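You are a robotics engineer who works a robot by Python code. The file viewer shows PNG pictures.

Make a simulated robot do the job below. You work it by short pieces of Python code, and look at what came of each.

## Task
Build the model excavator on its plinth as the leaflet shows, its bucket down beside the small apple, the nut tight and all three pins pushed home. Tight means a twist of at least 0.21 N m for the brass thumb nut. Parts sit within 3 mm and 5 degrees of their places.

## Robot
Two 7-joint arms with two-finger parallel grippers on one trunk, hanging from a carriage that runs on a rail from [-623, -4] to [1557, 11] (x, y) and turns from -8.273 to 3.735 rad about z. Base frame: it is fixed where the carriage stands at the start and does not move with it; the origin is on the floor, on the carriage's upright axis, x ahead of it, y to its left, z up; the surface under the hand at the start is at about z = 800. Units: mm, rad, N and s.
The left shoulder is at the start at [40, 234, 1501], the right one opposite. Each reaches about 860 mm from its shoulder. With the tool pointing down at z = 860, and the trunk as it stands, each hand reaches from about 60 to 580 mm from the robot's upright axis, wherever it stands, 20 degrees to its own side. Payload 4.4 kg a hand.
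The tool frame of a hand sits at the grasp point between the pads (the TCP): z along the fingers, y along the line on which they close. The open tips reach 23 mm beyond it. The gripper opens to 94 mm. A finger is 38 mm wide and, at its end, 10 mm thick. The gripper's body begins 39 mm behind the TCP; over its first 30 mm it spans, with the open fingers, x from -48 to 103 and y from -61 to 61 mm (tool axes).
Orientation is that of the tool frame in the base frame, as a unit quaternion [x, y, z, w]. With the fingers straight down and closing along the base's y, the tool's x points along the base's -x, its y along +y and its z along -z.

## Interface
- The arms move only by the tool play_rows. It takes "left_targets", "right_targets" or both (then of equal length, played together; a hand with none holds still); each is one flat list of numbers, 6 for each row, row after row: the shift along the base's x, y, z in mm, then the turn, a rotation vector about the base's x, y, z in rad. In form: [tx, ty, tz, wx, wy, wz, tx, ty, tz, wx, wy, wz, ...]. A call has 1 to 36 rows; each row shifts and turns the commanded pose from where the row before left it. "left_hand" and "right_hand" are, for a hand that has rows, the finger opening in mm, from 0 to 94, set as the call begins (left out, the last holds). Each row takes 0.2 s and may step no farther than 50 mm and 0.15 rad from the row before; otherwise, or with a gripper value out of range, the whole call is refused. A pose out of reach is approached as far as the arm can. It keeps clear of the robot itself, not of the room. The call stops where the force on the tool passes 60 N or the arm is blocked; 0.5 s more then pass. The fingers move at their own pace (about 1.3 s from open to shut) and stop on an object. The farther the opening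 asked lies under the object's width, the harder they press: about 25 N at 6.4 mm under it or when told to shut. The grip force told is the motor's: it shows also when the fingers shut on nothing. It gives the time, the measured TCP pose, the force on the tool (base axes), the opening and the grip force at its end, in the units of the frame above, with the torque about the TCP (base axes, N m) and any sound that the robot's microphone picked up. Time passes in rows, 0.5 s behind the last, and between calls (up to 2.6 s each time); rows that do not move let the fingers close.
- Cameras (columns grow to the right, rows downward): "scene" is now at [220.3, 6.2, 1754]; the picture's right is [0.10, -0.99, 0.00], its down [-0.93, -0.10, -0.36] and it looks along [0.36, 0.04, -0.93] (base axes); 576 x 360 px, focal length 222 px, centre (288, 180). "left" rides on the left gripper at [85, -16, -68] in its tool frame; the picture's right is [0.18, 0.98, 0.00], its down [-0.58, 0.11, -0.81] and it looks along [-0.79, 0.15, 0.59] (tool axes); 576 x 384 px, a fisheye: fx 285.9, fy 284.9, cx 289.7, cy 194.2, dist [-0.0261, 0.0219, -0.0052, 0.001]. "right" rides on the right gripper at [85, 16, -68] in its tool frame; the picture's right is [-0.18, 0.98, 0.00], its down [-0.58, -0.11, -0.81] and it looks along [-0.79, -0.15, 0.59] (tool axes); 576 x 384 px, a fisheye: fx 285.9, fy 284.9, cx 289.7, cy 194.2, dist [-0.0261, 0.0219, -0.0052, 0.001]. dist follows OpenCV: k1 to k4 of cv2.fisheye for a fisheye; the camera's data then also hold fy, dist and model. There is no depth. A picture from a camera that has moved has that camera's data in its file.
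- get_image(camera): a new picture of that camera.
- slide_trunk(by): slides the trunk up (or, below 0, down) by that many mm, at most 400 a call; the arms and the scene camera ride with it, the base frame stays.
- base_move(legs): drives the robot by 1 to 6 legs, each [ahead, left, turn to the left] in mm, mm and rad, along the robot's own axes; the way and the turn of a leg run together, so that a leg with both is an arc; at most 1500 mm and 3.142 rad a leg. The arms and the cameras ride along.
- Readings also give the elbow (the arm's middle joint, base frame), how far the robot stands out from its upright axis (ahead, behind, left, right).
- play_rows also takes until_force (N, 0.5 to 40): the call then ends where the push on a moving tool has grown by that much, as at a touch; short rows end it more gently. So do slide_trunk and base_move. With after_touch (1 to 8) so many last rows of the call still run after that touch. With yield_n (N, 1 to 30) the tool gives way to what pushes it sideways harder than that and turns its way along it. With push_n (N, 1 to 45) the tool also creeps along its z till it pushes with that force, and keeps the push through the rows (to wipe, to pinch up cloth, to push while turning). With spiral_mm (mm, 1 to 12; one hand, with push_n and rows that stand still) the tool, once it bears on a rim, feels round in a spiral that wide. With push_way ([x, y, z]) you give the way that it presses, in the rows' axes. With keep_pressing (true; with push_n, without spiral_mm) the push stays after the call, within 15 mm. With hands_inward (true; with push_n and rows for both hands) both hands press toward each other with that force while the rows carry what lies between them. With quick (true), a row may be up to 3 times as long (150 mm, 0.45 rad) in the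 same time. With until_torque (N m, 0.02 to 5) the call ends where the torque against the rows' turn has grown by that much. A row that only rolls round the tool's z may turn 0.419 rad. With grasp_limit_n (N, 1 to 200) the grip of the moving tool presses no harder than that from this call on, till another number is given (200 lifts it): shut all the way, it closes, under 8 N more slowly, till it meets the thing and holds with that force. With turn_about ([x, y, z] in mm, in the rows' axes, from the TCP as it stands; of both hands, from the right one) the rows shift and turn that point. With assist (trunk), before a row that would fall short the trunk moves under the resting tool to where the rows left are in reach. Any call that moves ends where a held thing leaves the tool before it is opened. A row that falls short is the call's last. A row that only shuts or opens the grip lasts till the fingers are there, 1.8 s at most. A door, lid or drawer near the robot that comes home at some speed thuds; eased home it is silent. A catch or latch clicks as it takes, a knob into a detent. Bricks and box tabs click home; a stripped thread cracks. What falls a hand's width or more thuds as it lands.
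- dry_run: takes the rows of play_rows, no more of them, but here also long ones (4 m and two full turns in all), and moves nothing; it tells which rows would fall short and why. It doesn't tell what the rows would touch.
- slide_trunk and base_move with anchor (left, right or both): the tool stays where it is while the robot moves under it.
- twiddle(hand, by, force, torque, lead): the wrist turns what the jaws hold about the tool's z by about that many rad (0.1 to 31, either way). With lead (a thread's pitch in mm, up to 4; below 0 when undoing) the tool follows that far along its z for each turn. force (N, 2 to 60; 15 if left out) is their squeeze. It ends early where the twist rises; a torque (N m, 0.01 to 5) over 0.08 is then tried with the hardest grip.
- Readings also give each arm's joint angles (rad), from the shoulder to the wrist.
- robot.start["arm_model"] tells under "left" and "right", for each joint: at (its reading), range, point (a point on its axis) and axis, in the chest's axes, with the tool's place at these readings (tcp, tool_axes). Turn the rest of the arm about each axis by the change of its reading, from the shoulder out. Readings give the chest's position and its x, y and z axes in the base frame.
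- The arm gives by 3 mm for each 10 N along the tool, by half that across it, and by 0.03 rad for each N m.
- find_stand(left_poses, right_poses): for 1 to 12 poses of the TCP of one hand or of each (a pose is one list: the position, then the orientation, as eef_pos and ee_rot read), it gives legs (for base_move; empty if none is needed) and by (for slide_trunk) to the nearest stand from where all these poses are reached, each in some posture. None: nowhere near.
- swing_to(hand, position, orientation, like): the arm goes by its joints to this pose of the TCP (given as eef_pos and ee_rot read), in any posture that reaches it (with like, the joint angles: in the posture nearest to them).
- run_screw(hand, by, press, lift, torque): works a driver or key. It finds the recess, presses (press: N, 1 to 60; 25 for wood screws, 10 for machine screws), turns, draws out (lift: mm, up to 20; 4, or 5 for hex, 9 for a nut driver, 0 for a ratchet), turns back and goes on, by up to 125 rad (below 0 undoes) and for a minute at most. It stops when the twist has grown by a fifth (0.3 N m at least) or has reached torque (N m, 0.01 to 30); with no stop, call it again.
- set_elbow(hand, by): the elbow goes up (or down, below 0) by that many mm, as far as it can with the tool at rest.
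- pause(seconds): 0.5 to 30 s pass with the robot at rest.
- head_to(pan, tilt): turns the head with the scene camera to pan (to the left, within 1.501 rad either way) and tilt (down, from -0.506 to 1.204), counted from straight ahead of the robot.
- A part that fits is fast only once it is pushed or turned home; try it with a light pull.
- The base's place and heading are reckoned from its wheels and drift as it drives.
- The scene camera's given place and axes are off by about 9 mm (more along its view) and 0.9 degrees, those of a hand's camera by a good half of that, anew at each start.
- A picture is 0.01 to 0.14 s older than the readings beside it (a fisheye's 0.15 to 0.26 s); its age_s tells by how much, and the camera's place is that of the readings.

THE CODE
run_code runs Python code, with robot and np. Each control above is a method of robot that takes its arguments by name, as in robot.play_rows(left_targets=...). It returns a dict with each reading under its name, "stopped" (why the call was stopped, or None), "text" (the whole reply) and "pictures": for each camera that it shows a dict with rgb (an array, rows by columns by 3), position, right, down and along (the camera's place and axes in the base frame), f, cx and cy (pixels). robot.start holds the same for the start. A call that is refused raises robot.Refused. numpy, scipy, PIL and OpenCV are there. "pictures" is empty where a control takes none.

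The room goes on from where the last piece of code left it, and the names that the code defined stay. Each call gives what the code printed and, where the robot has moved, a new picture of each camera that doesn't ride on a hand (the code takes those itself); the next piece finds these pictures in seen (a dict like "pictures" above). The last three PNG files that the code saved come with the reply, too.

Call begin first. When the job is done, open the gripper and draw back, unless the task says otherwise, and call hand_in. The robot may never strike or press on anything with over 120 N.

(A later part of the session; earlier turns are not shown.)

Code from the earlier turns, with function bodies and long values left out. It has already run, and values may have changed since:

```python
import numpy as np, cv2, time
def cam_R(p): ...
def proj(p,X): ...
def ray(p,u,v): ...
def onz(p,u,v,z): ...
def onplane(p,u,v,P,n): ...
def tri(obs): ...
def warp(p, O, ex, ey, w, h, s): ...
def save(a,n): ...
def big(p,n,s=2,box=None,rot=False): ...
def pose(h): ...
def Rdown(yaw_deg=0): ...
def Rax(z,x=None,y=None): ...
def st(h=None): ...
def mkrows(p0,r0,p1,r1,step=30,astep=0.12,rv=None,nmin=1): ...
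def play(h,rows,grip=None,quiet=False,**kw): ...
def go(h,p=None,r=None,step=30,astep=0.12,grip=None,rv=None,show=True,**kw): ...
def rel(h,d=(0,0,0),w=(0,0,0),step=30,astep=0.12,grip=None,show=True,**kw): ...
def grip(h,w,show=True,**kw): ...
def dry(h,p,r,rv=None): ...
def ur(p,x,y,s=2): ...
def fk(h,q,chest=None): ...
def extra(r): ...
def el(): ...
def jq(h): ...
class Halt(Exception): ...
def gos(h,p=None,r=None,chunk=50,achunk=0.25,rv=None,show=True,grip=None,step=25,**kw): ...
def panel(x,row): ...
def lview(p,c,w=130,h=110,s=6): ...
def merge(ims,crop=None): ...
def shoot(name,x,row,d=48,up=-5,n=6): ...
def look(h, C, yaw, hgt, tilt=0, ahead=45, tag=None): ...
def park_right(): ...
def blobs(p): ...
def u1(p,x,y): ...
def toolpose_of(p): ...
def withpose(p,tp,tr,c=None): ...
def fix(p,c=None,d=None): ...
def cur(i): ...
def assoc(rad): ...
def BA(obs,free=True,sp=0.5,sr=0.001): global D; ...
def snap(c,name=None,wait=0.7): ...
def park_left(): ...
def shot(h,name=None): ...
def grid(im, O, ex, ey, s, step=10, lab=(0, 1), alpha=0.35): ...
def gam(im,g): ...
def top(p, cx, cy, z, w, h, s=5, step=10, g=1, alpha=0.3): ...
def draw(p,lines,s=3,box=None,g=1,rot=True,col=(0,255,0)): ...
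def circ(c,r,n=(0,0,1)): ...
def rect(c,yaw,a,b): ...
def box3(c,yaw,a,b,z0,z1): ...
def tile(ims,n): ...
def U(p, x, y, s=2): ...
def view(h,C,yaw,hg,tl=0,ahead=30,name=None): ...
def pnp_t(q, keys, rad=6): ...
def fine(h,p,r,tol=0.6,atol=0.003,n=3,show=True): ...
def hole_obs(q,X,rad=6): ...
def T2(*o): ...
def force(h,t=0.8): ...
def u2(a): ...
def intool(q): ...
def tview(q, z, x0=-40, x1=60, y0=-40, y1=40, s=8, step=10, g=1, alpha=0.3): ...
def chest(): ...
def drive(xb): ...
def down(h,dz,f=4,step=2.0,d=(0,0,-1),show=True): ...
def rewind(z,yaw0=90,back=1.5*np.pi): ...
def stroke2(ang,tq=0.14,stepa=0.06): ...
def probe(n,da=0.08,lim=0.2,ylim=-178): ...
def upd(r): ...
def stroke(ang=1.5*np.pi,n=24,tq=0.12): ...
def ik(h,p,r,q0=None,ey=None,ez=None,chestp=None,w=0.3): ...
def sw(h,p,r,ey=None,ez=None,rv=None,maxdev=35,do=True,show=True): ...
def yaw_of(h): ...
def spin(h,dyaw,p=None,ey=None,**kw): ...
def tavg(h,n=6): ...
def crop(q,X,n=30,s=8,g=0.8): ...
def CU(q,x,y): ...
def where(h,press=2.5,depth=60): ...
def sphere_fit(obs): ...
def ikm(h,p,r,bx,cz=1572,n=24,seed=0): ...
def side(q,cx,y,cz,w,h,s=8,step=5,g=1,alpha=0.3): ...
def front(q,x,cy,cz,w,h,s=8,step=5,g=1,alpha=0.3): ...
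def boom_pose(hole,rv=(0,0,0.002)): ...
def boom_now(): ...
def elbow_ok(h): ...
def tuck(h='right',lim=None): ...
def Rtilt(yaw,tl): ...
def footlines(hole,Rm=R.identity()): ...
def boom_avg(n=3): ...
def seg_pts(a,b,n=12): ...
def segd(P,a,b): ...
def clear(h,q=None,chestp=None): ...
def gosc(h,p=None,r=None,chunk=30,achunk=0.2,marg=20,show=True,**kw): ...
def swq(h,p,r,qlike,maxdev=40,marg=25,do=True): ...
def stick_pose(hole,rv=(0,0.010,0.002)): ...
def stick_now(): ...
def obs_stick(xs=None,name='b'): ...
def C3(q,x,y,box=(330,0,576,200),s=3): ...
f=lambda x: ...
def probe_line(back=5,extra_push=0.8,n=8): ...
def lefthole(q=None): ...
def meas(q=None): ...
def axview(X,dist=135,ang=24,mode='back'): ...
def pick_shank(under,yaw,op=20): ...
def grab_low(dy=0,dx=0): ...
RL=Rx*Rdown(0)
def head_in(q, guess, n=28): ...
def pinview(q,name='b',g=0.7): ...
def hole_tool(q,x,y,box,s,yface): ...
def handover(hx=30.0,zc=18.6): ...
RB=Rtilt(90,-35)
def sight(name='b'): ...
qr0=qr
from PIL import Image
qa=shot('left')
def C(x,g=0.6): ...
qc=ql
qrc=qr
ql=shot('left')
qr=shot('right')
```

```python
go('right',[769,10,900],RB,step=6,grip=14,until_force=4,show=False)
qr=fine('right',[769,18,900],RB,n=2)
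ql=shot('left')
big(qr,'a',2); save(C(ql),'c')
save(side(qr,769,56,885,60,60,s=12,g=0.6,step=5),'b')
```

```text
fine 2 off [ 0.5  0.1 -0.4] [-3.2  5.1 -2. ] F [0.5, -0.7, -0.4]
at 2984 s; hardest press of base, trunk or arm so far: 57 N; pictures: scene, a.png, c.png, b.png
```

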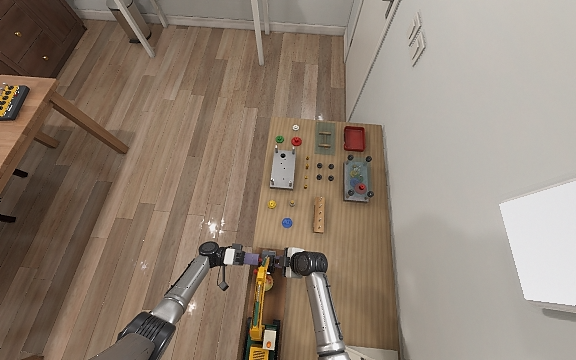

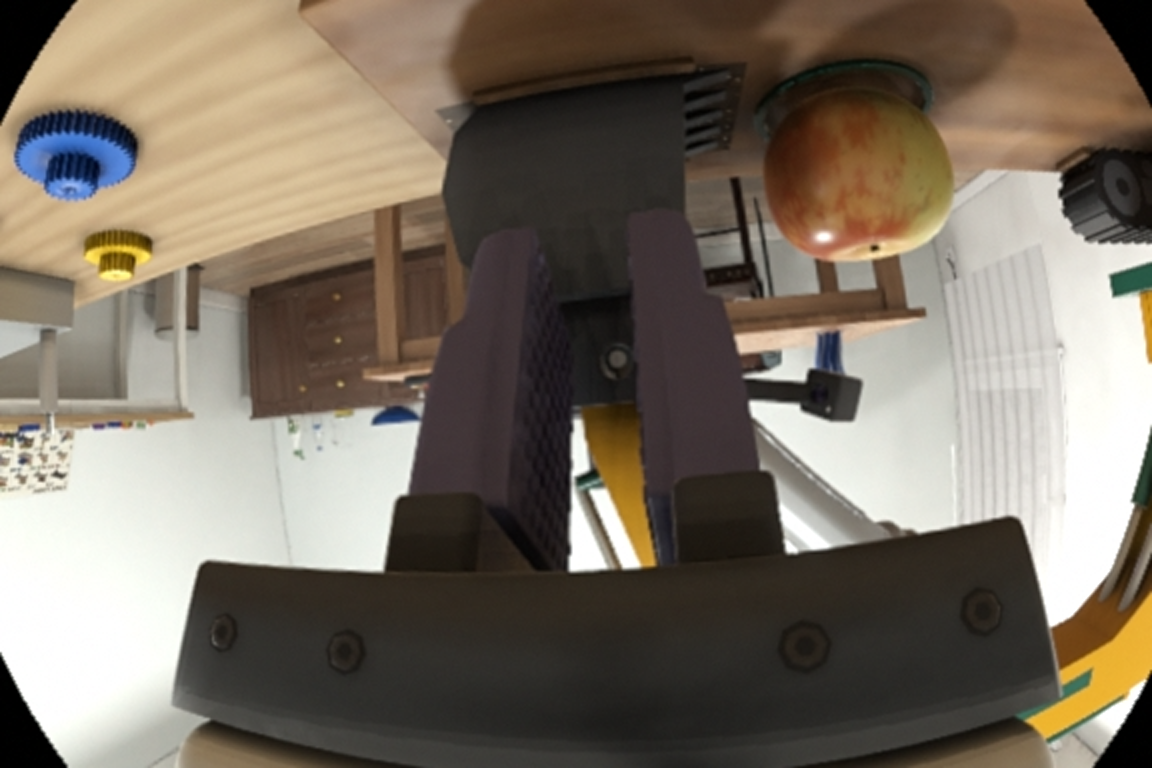

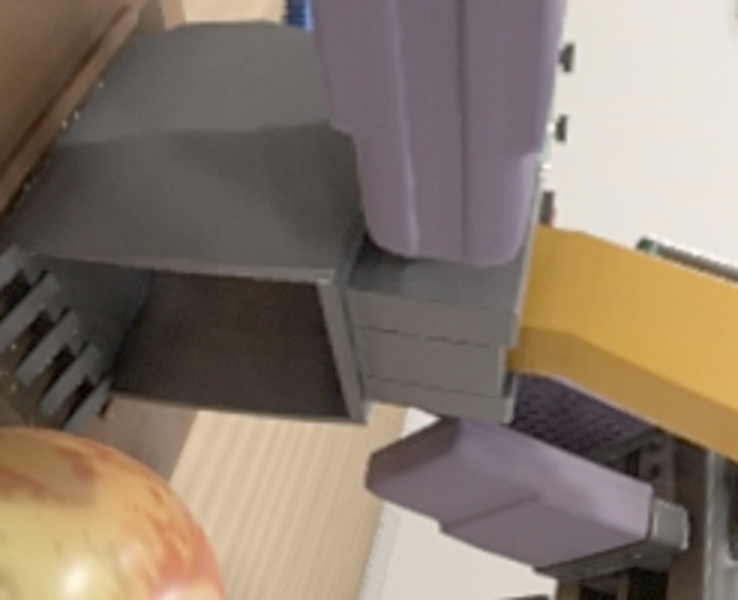

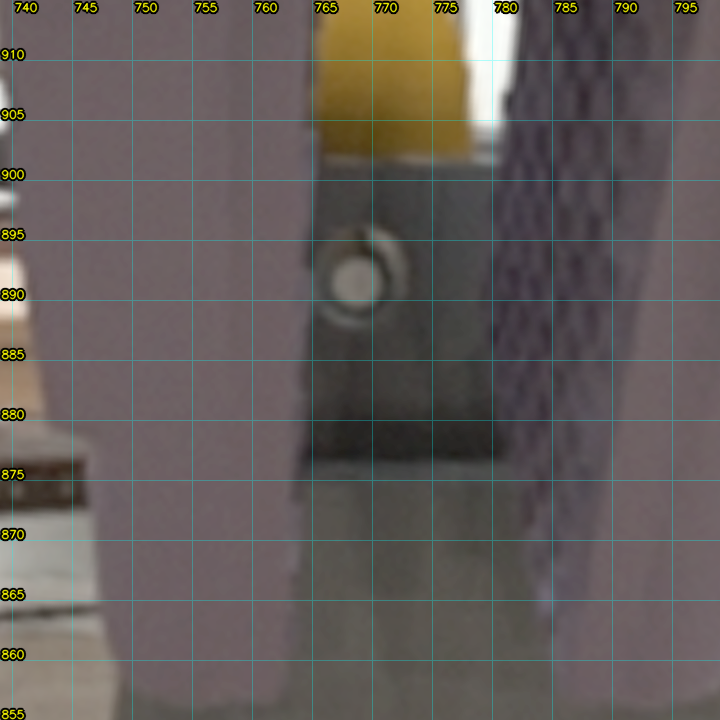

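```python
import cv2
def patch(q,X,w=16,h=16,s=10):
    # patch on the plane x = X[0] (the bucket's rear face), axes y and z
    return warp(q,[X[0],X[1]+w/2,X[2]+h/2],[0,-1,0],[0,0,-1],w,h,s)
save(front(ql,752.8,75,880,70,70,s=12,g=0.6),'a')
ref=ql
def shift(q0,q1,box=(320,70,350,100)):
    x0,y0,x1,y1=box
    a=cv2.resize(cv2.cvtColor(q0['rgb'][y0:y1,x0:x1],cv2.COLOR_RGB2GRAY),None,fx=6,fy=6,interpolation=cv2.INTER_CUBIC).astype(np.float32)
    b=cv2.resize(cv2.cvtColor(q1['rgb'][y0-8:y1+8,x0-8:x1+8],cv2.COLOR_RGB2GRAY),None,fx=6,fy=6,interpolation=cv2.INTER_CUBIC).astype(np.float32)
    m=cv2.matchTemplate(b,a,cv2.TM_CCOEFF_NORMED); _,mx,_,l=cv2.minMaxLoc(m); return (np.array(l)/6-8).round(2),round(mx,2)
rel('right',[0,6,0],step=2,until_force=3,show=False)
for i in range(10):
    q1=shot('left'); s_,c=shift(ref,q1,(322,95,352,122)); print(pose('right')[0].round(1),s_,c)
    if abs(s_[1])>0.6: break
    rel('right',[0,1.2,0],step=0.6,until_force=3,show=False)
save(tile([C(x) for x in (ref,q1)],2),'c'); qr=shot('right'); save(side(qr,769,56,885,60,60,s=12,g=0.6,step=5),'b')
```

```text
[768.   24.2 900.5] [0. 0.] 1.0
[769.6  23.9 899.6] [0. 0.] 1.0
[768.3  25.5 901.1] [0. 0.] 1.0
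[769.5  26.4 900.2] [0.17 0.  ] 0.99
[768.9  27.1 899.9] [0.   0.17] 0.98
[769.3  27.6 899.6] [0.17 0.83] 0.98
at 2993 s; hardest press of base, trunk or arm so far: 57 N; pictures: scene, a.png, c.png, b.png
```

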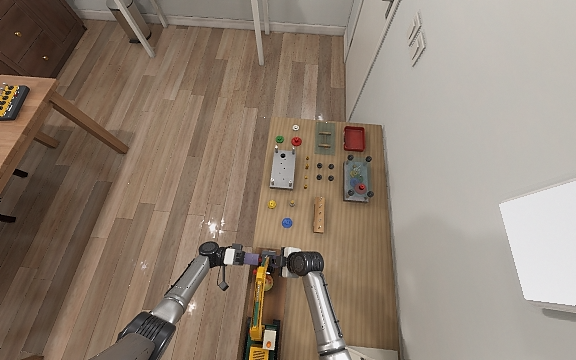

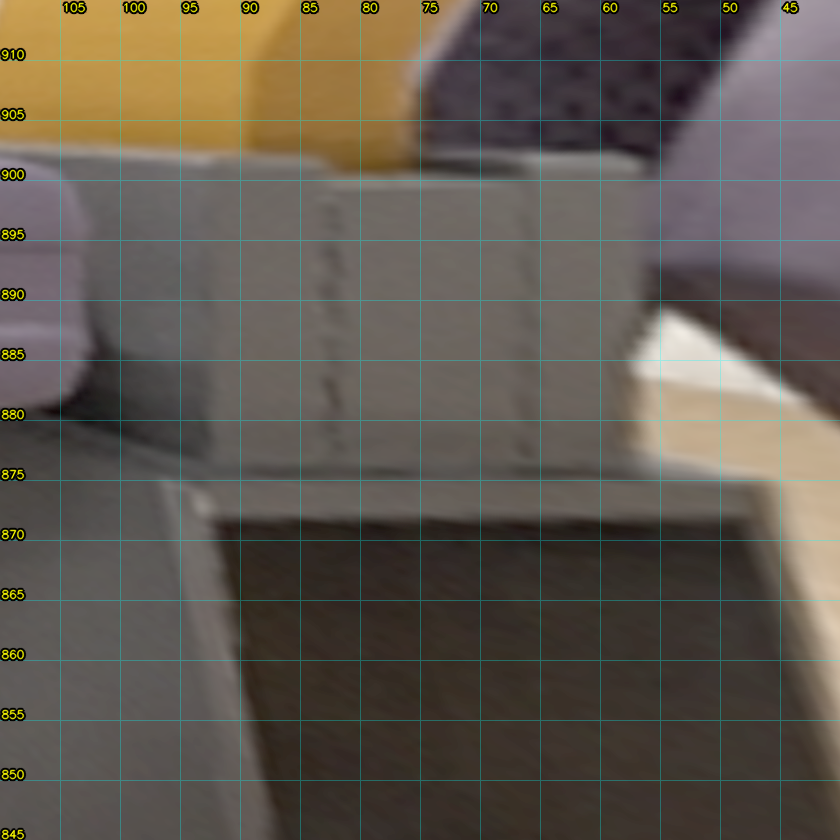

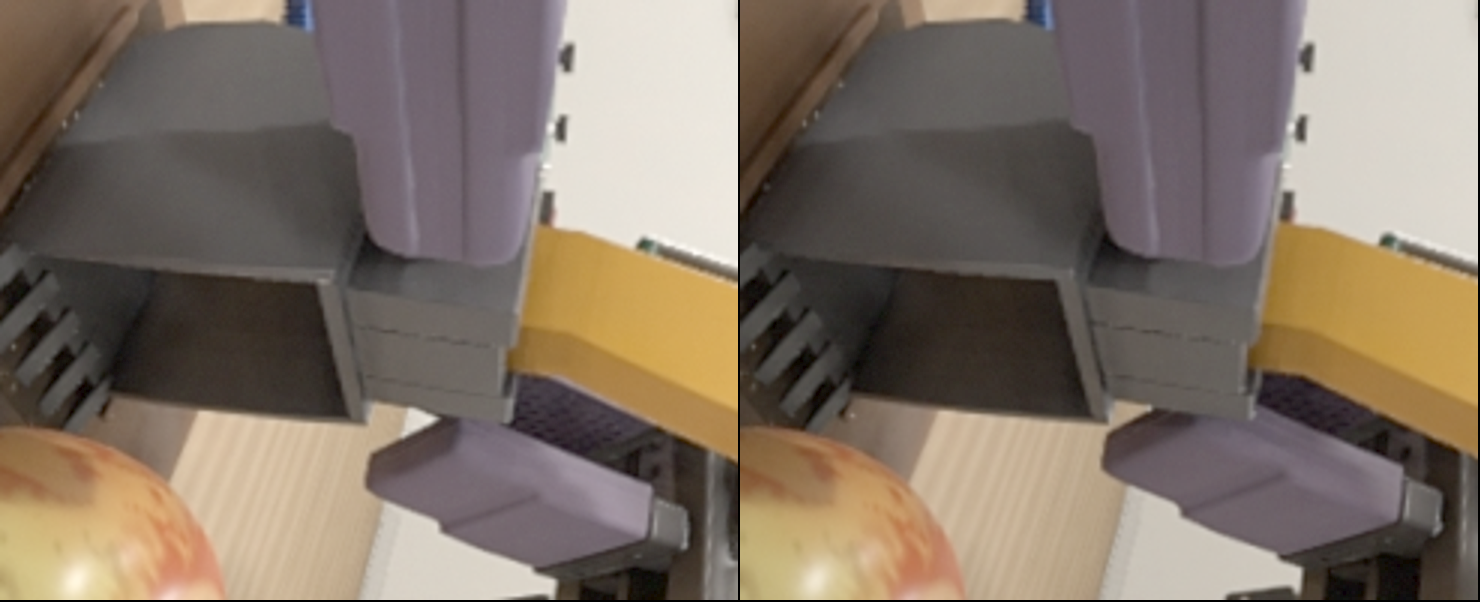

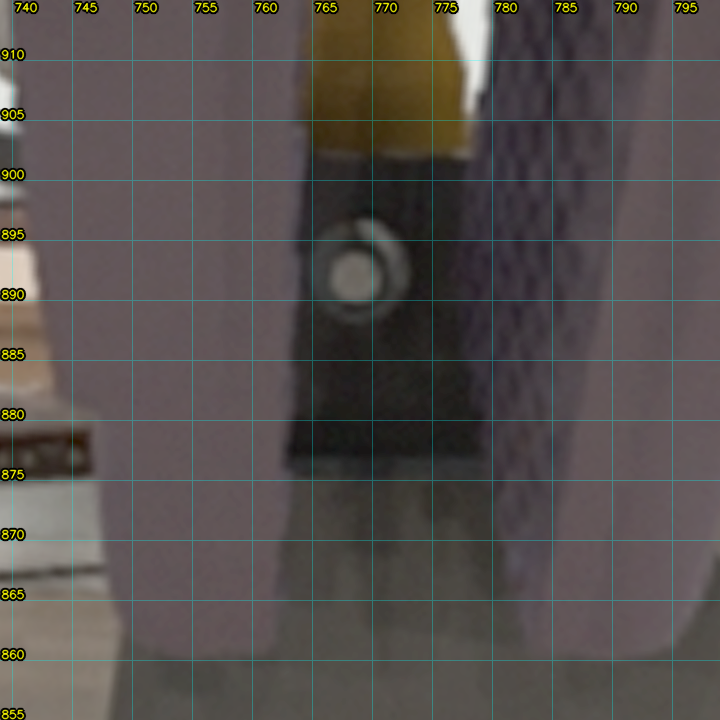

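```python
r=down('left',5.5,f=4,step=0.6,d=(0,-1,0)); print(r)
print(force('left'),force('right')); st('right')
ql=shot('left'); qr=shot('right')
save(front(ql,752.8,75,880,70,70,s=12,g=0.6),'a'); save(side(qr,769,56,885,60,60,s=12,g=0.6,step=5),'b')
```

```text
down STOP [769.9, 128.1, 892.2] F [0.1 0.9 0.2] T [ 0.02 -0.02  0.01] w 0.0  
True
(array([ 0.3,  0.3, -1.2]), array([ 0.01,  0.02, -0.01])) (array([ 0.1, -0.3, -0.5]), array([-0.04,  0.02,  0.  ]))
R p [769.3  27.2 899.4] x [-0.006 -0.82  -0.572] z [-0.004  0.572 -0.82 ] F [0.1, -0.3, -0.5] T [-0.04, 0.02, 0.0] w 14.8 g 0.1
at 2999 s; hardest press of base, trunk or arm so far: 57 N; pictures: scene, a.png, b.png
```

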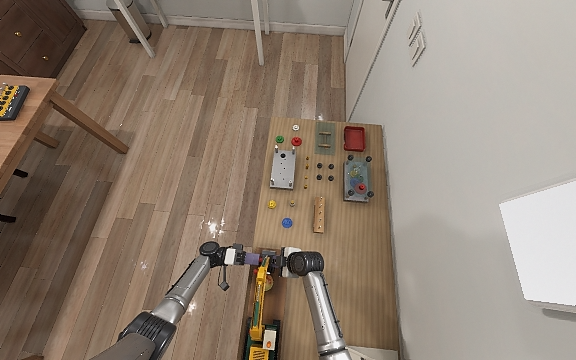

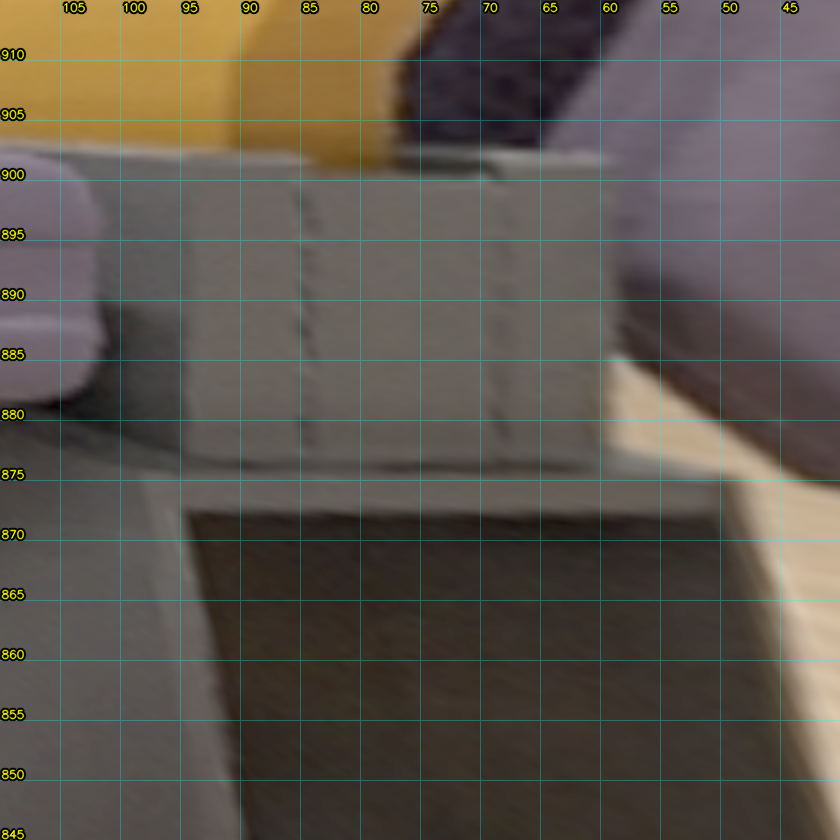

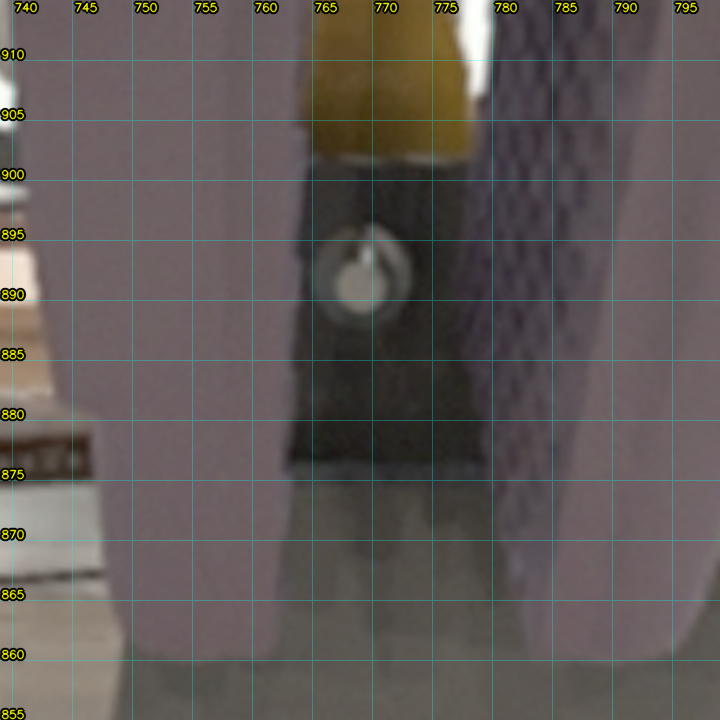

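```python
r=down('left',4,f=5,step=0.6,d=(0,-1,0)); print(r); st('right')
rel('left',[0,12,0],step=3,show=False); rel('right',[0,-12,0],step=3,show=False)
rel('left',[0,22,0],step=8,show=False,grip=30); rel('right',[0,-15,0],step=8,show=False)
grip('right',60,show=False)
ql=shot('left'); qr=shot('right')
save(C(ql,0.7),'c'); big(qr,'a',2)
save(side(ql,769,93,890,50,40,s=16,g=0.6),'b')
```

```text
down STOP [769.8, 126.8, 891.4] F [-0.6  1.6  0.5] T [-0.02  0.04 -0.02] w 0.0  
True
R p [769.1  27.4 899.7] x [-0.006 -0.82  -0.572] z [-0.004  0.572 -0.82 ] F [0.7, -0.7, -0.2] T [-0.03, -0.01, -0.02] w 14.8 g 0.1
at 3008 s; hardest press of base, trunk or arm so far: 57 N; pictures: scene, c.png, a.png, b.png
```

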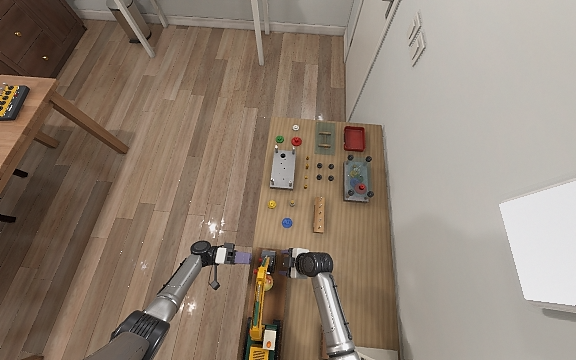

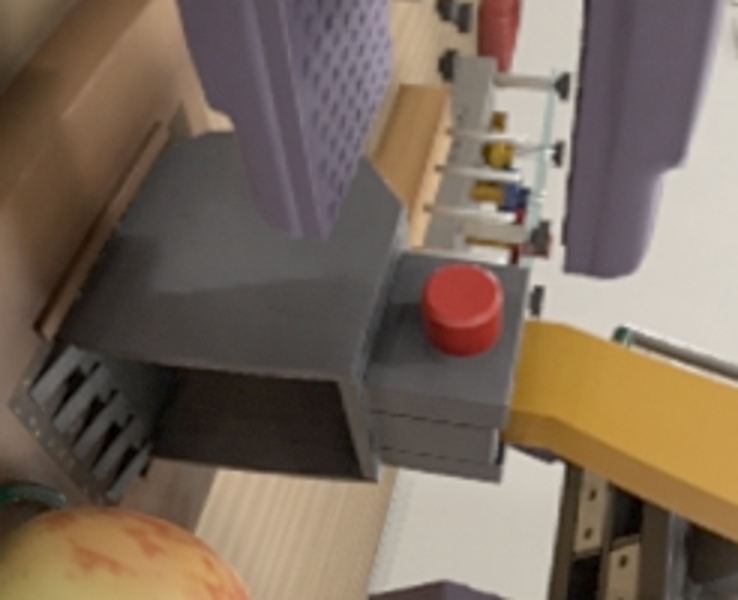

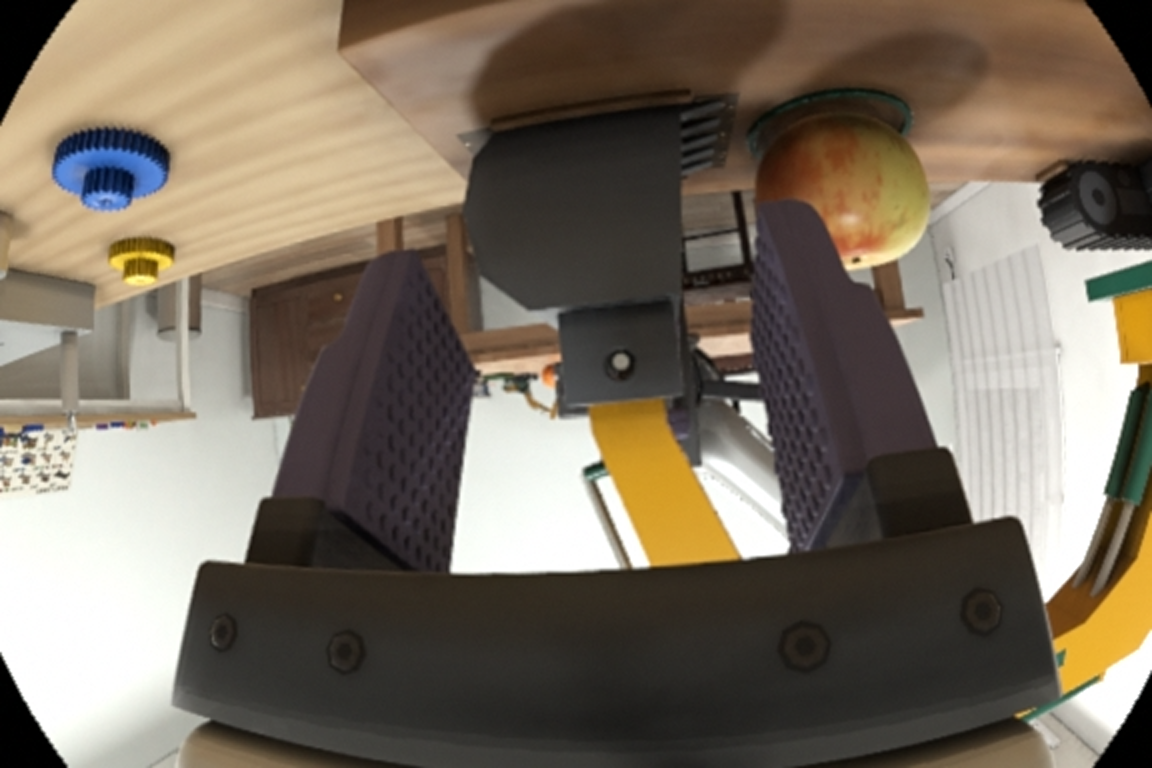

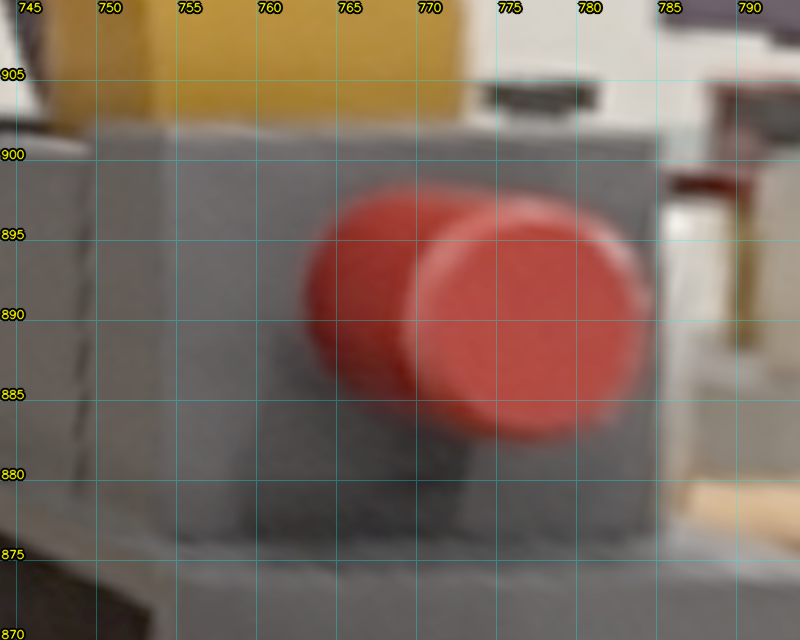

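```python
rel('right',[0,-40,30],step=12,show=False)
sw('right',[790,-120,990],Rdown(0),ey=-200,rv=(Rdown(0)*pose('right')[1].inv()).as_rotvec())
gosc('left',[769,200,900],RL,marg=5,grip=60,show=False)
gosc('left',[760,170,1027],RL,marg=5)
q2=shot('left'); big(q2,'a',2)
save(side(q2,731,88,1026,50,40,s=16,g=0.7),'b')
```

```text
sw q [-0.3  -0.06 -0.29  1.97 -0.14 -1.69  0.23] elbow [ 473. -199. 1143.] err 0.0 0.0 dev 9.0 sink 0.0 min ey -212.0
R p [ 790.4 -119.7  990.4] x [-1.    -0.002 -0.   ] z [ 0.  0. -1.] F [-0.3, -0.1, 0.4] T [0.01, 0.01, -0.02] w 59.6 g 0.2
   elbows L [560.3, 329.8, 1141.4] R [473.3, -199.5, 1144.1] chest [517.3, 4.3, 1508.5] base [516.6, 2.4, -0.016]
L p [ 759.7  171.1 1027.2] x [-1.     0.    -0.006] z [ 0. -1. -0.] F [0.2, -0.2, 0.1] T [0.01, -0.03, -0.01] w 60.1 g 0.0
   elbows L [474.0, 387.9, 1174.9] R [473.3, -199.5, 1144.1] chest [517.3, 4.8, 1507.7] base [516.6, 2.4, -0.016]
   min clear [223 219 198 188 139 122 134 143]
at 3019 s; hardest press of base, trunk or arm so far: 57 N; pictures: scene, a.png, b.png
```

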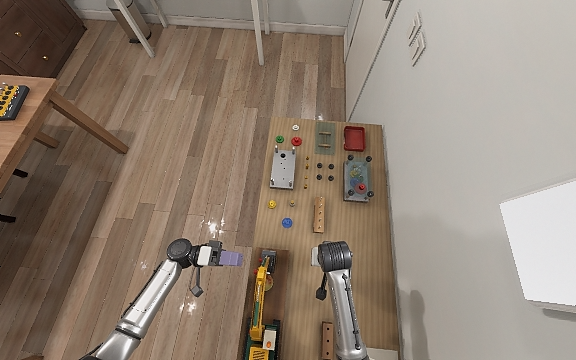

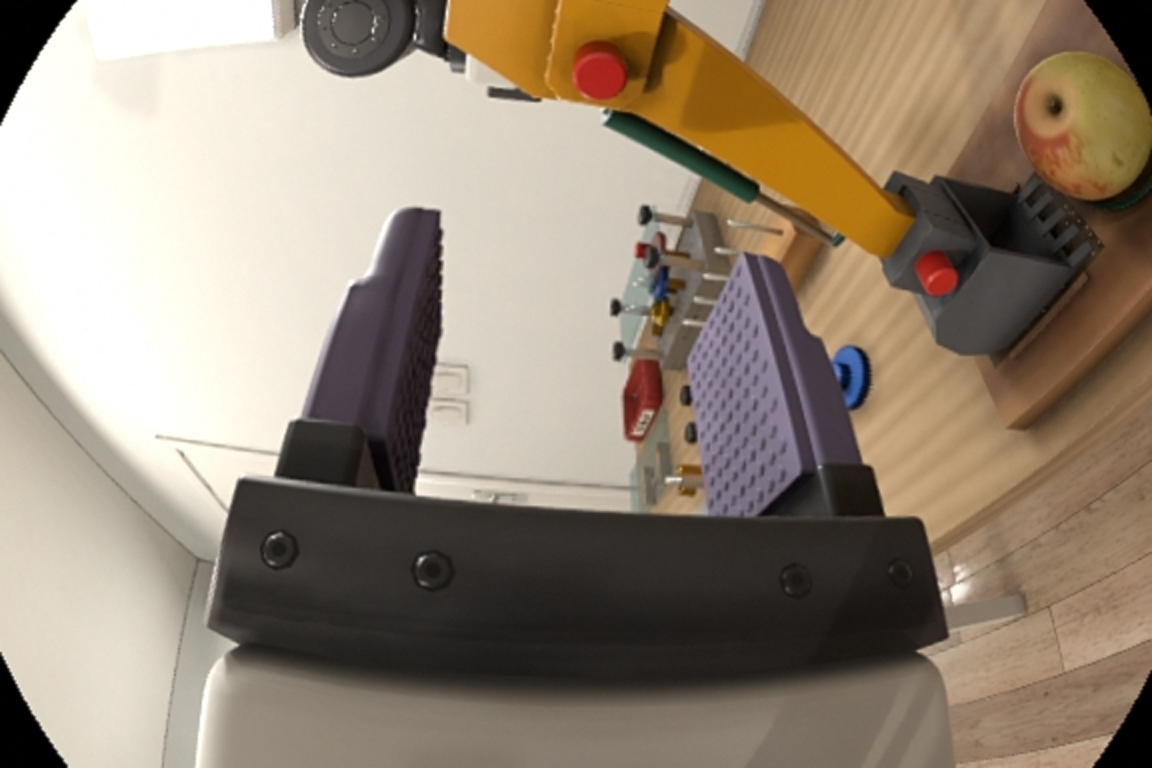

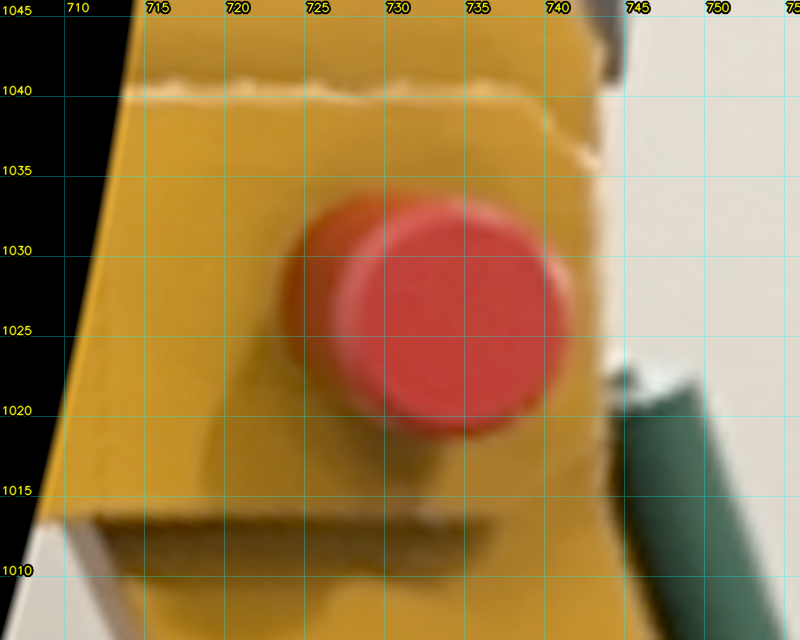

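```python
gosc('left',[780,260,1000],RL,marg=5)
jq('left')
for yw in (0,90,150,180):
    try: sw('left',[860,200,990],Rdown(yw),ey=330,do=False)
    except Exception as e: print(yw,e)
print(robot.start['arm_model']['left'])
```

```text
L p [ 778.4  260.  1000.9] x [-1.    -0.    -0.006] z [-0.    -1.     0.003] F [0.0, -0.3, -0.7] T [0.02, 0.02, 0.03] w 60.1 g 0.0
   elbows L [506.4, 415.1, 1182.1] R [473.3, -199.5, 1144.1] chest [517.2, 4.6, 1507.8] base [516.6, 2.4, -0.016]
   min clear [285 246 197 187 138 122 134 143]
   q left [-0.267, 0.494, -0.119, 1.37, 2.087, -1.552, -0.506]
  sw q [-0.09  0.28 -0.35  1.87  0.23 -1.69  0.43] elbow [ 560.  330. 1143.] err 0.0 0.0 dev 69.0 sink 37.0 min ey 330.0
0 sw plan
  sw q [-0.09  0.27 -0.35  1.87  0.23 -1.69  2.  ] elbow [ 560.  329. 1143.] err 0.0 0.0 dev 69.0 sink 37.0 min ey 329.0
90 sw plan
  sw q [-0.12  0.19 -0.26  1.88  0.15 -1.71  2.94] elbow [ 549.  300. 1137.] err 0.0 0.0 dev 72.0 sink 40.0 min ey 300.0
150 sw plan
  sw q [-0.09  0.28 -0.36  1.87  0.23 -1.69 -2.71] elbow [ 560.  331. 1144.] err 0.0 0.0 dev 69.0 sink 37.0 min ey 331.0
180 sw plan
{'at': [0.25482, -0.0576, -0.41469, 1.73451, 0.0555, -1.99037, 0.43825], 'range': [[-1.15192, 2.96706], [-0.40143, 2.56563], [-2.56563, 2.56563], [0.03491, 2.51327], [-2.86234, 2.86234], [-2.00713, 2.00713], [-3.00197, 3.00197]], 'point': [[40.0, 161.4, 0.0], [40.0, 234.3, 0.0], [68.3, 227.9, -108.5], [161.8, 200.2, -353.9], [260.2, 156.0, -340.0], [443.2, 70.3, -249.8], [443.2, 70.3, -304.8]], 'axis': [[0.0, -1.0, 0.0], [0.9677, 0.0, 0.2521], [-0.2517, 0.0575, 0.9661], [-0.4032, -0.9137, -0.0506], [-0.827, 0.3875, -0.4073], [-0.4243, -0.9055, 0.0], [0.0, 0.0, 1.0]], 'slides': [False, False, False, False, False, False, False], 'tcp': [443.2, 70.3, -411.8], 'tool_axes': [[-1.0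, 0.0, 0.0], [0.0, 1.0, 0.0], [0.0, 0.0, -1.0]]}
at 3022 s; hardest press of base, trunk or arm so far: 57 N; pictures: scene
```

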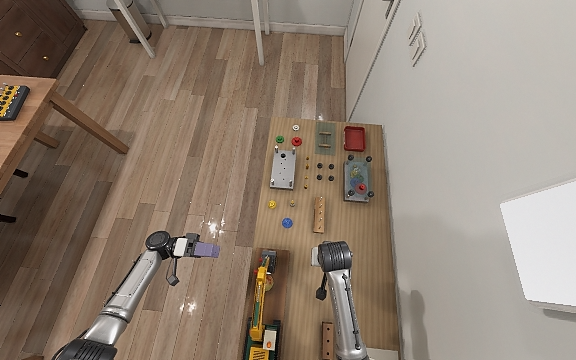

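```python
gosc('left',[800,290,990],Rdown(0),marg=15,grip=90)
jq('left')
gosc('left',[850,260,990],Rdown(-90),marg=15)
gosc('left',[875,230,985],Rdown(-179),marg=15)
jq('left')
```

```text
L p [798.8 290.1 989.1] x [-1.    -0.002  0.004] z [-0.004 -0.    -1.   ] F [0.2, 0.8, -0.2] T [0.0, 0.03, 0.0] w 90.0 g 0.2
   elbows L [536.3, 471.6, 1214.4] R [473.3, -199.5, 1144.1] chest [517.3, 3.9, 1508.8] base [516.6, 2.4, -0.016]
   min clear [302 291 185 175 171 144 203 166]
   q left [-0.195, 0.714, -0.476, 2.002, 0.51, -1.459, 0.653]
L p [849.7 260.  988.3] x [-0.001  1.     0.003] z [-0.     0.003 -1.   ] F [0.3, -0.3, 0.3] T [0.01, 0.02, 0.0] w 90.0 g 0.1
   elbows L [639.4, 492.6, 1246.2] R [473.3, -199.5, 1144.1] chest [517.5, 3.9, 1508.8] base [516.6, 2.4, -0.016]
   min clear [365 308 179 169 162 136 150 166]
L p [873.9 230.7 984.7] x [1.    0.014 0.004] z [ 0.004  0.    -1.   ] F [0.2, 0.4, -0.2] T [0.03, -0.02, 0.0] w 90.0 g 0.1
   elbows L [712.4, 487.1, 1270.5] R [473.3, -199.5, 1144.1] chest [517.4, 3.9, 1508.8] base [516.6, 2.4, -0.016]
   min clear [384 310 171 161 153 125 140 205]
   q left [0.534, 0.819, -1.33, 1.829, 0.745, -1.239, -2.046]
at 3041 s; hardest press of base, trunk or arm so far: 57 N; pictures: scene
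```

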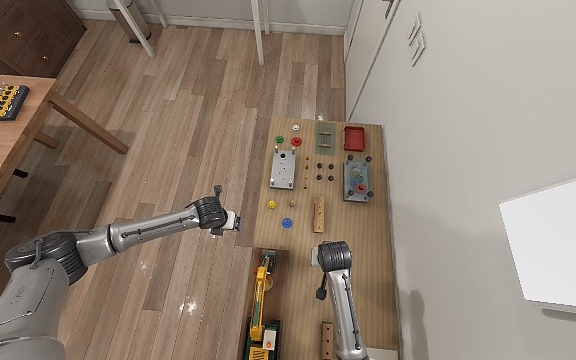

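```python
gosc('left',[872,82,940],Rdown(-179),marg=15,until_force=5)
qa=shot('left'); print(qa['position'])
save(gam(np.array(Image.fromarray(qa['rgb'][::-1,::-1]).resize((1152,768),Image.BICUBIC)),0.8),'a')
gosc('left',[872,60,940],Rdown(-179),marg=15,until_force=5)
qb=shot('left'); print(qb['position'])
save(top(qa,769,85,893,60,60,s=14,step=5,g=0.7),'b')
save(top(qb,775,75,823,110,90,s=10,step=5,g=0.6),'c')
```

```text
L p [871.7  82.6 940.6] x [ 1.     0.014 -0.006] z [-0.006 -0.002 -1.   ] F [0.3, 0.0, 0.1] T [-0.02, -0.02, -0.01] w 90.0 g 0.0
   elbows L [746.1, 363.5, 1207.2] R [473.3, -199.5, 1144.1] chest [517.4, 3.9, 1508.8] base [516.6, 2.4, -0.016]
   min clear [250 174  89  82  71  73  54 129]
[ 956.943  100.219 1005.418]
L p [873.7  58.8 938.9] x [ 1.     0.016 -0.006] z [-0.006 -0.002 -1.   ] F [-0.2, 0.9, 0.6] T [0.02, 0.01, 0.0] w 90.0 g 0.1
   elbows L [752.8, 346.6, 1203.5] R [473.3, -199.5, 1144.1] chest [517.4, 3.8, 1508.8] base [516.6, 2.4, -0.016]
   min clear [230 155  87  82  70  73  54 129]
[ 959.041   77.279 1004.468]
at 3053 s; hardest press of base, trunk or arm so far: 57 N; pictures: scene, a.png, b.png, c.png
```

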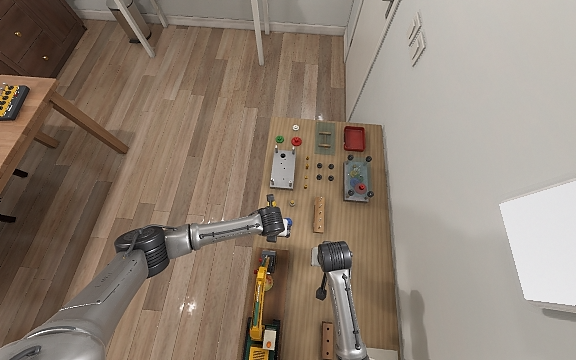

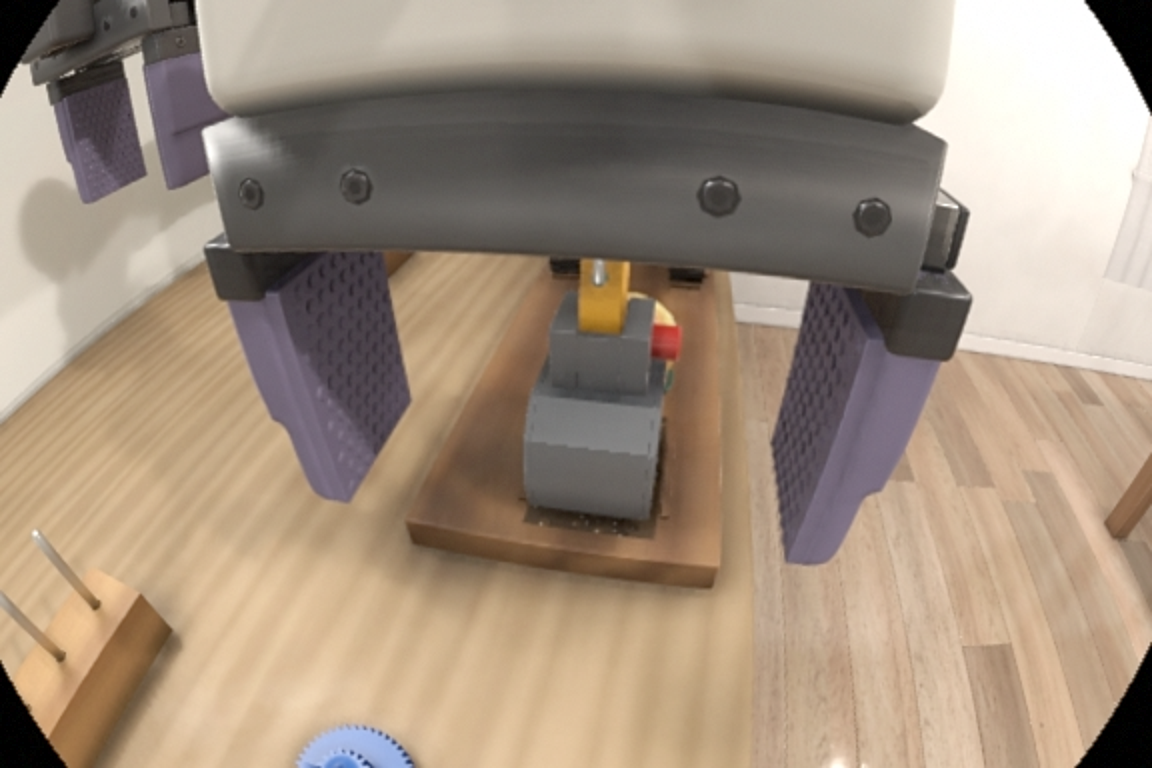

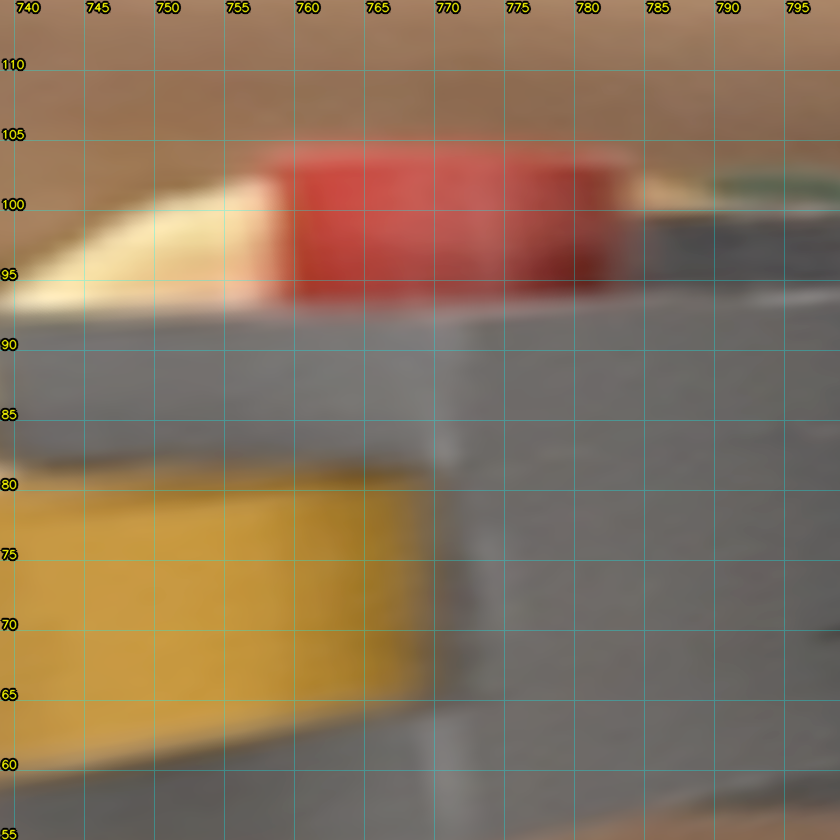

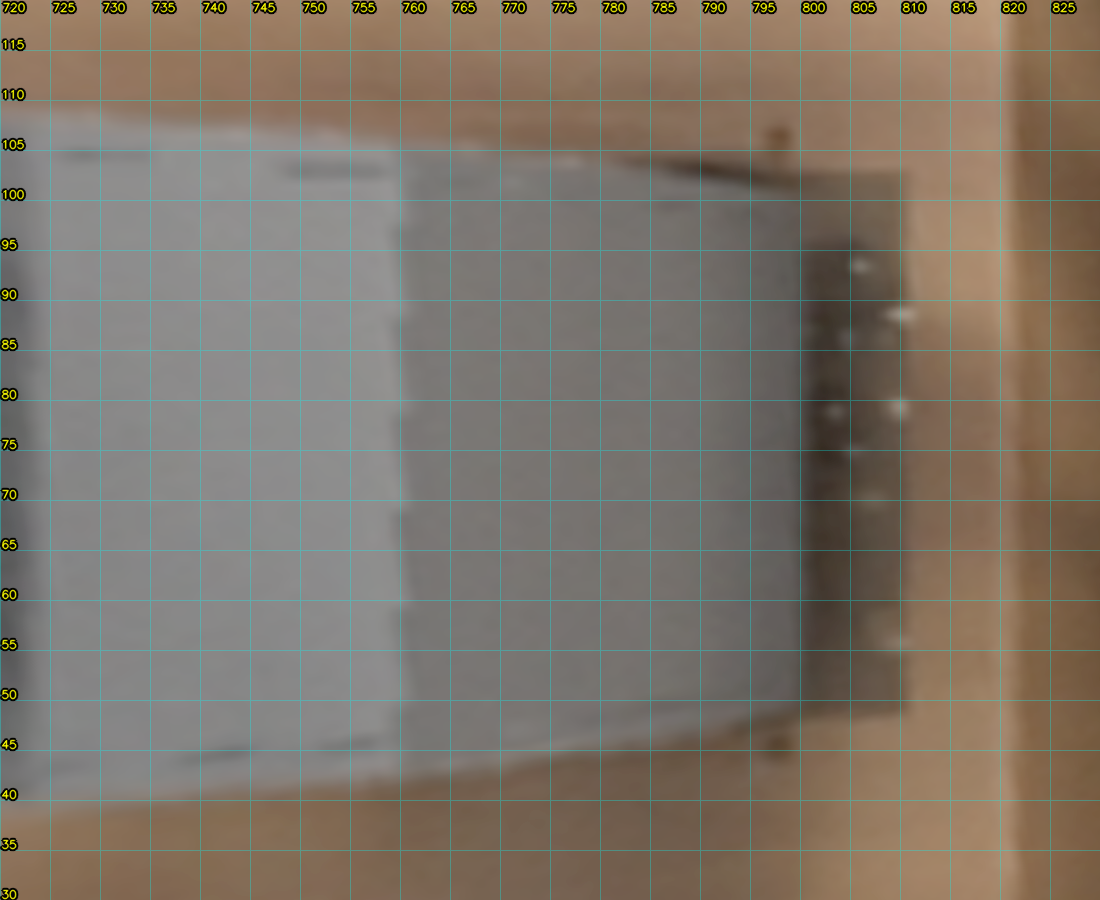

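```python
gosc('left',[872,76,1080],Rdown(-179),marg=15,until_force=5); jq('left')
gosc('left',[835,76,1080],Rdown(-179),marg=15,until_force=5)
qa=shot('left'); print(qa['position'])
save(gam(np.array(Image.fromarray(qa['rgb'][::-1,::-1]).resize((1152,768),Image.BICUBIC)),0.8),'a')
save(front(qa,731,76,1026,70,60,s=14,step=5,g=0.8),'b')
```

```text
L p [ 871.5   75.3 1079.9] x [1.    0.018 0.   ] z [ 0.  0. -1.] F [-0.6, 0.7, 0.0] T [0.0, -0.01, 0.01] w 90.0 g 0.1
   elbows L [774.7, 387.4, 1239.0] R [471.0, -201.0, 1144.3] chest [517.4, 3.8, 1509.1] base [516.6, 2.4, -0.016]
   min clear [230 155  87  84  73  75  56 131]
   q left [0.639, 0.503, -1.3, 1.97, 0.745, -1.648, -1.792]
L p [ 835.5   75.9 1078.8] x [1.    0.016 0.   ] z [ 0.  0. -1.] F [-0.2, 0.1, -0.1] T [0.0, 0.02, -0.02] w 90.0 g 0.2
   elbows L [759.8, 393.6, 1232.0] R [471.0, -201.0, 1144.3] chest [517.3, 3.8, 1509.1] base [516.6, 2.4, -0.016]
   min clear [286 211 148 143 106  92  78 147]
[ 920.864   93.376 1144.697]
at 3064 s; hardest press of base, trunk or arm so far: 57 N; pictures: scene, a.png, b.png
```

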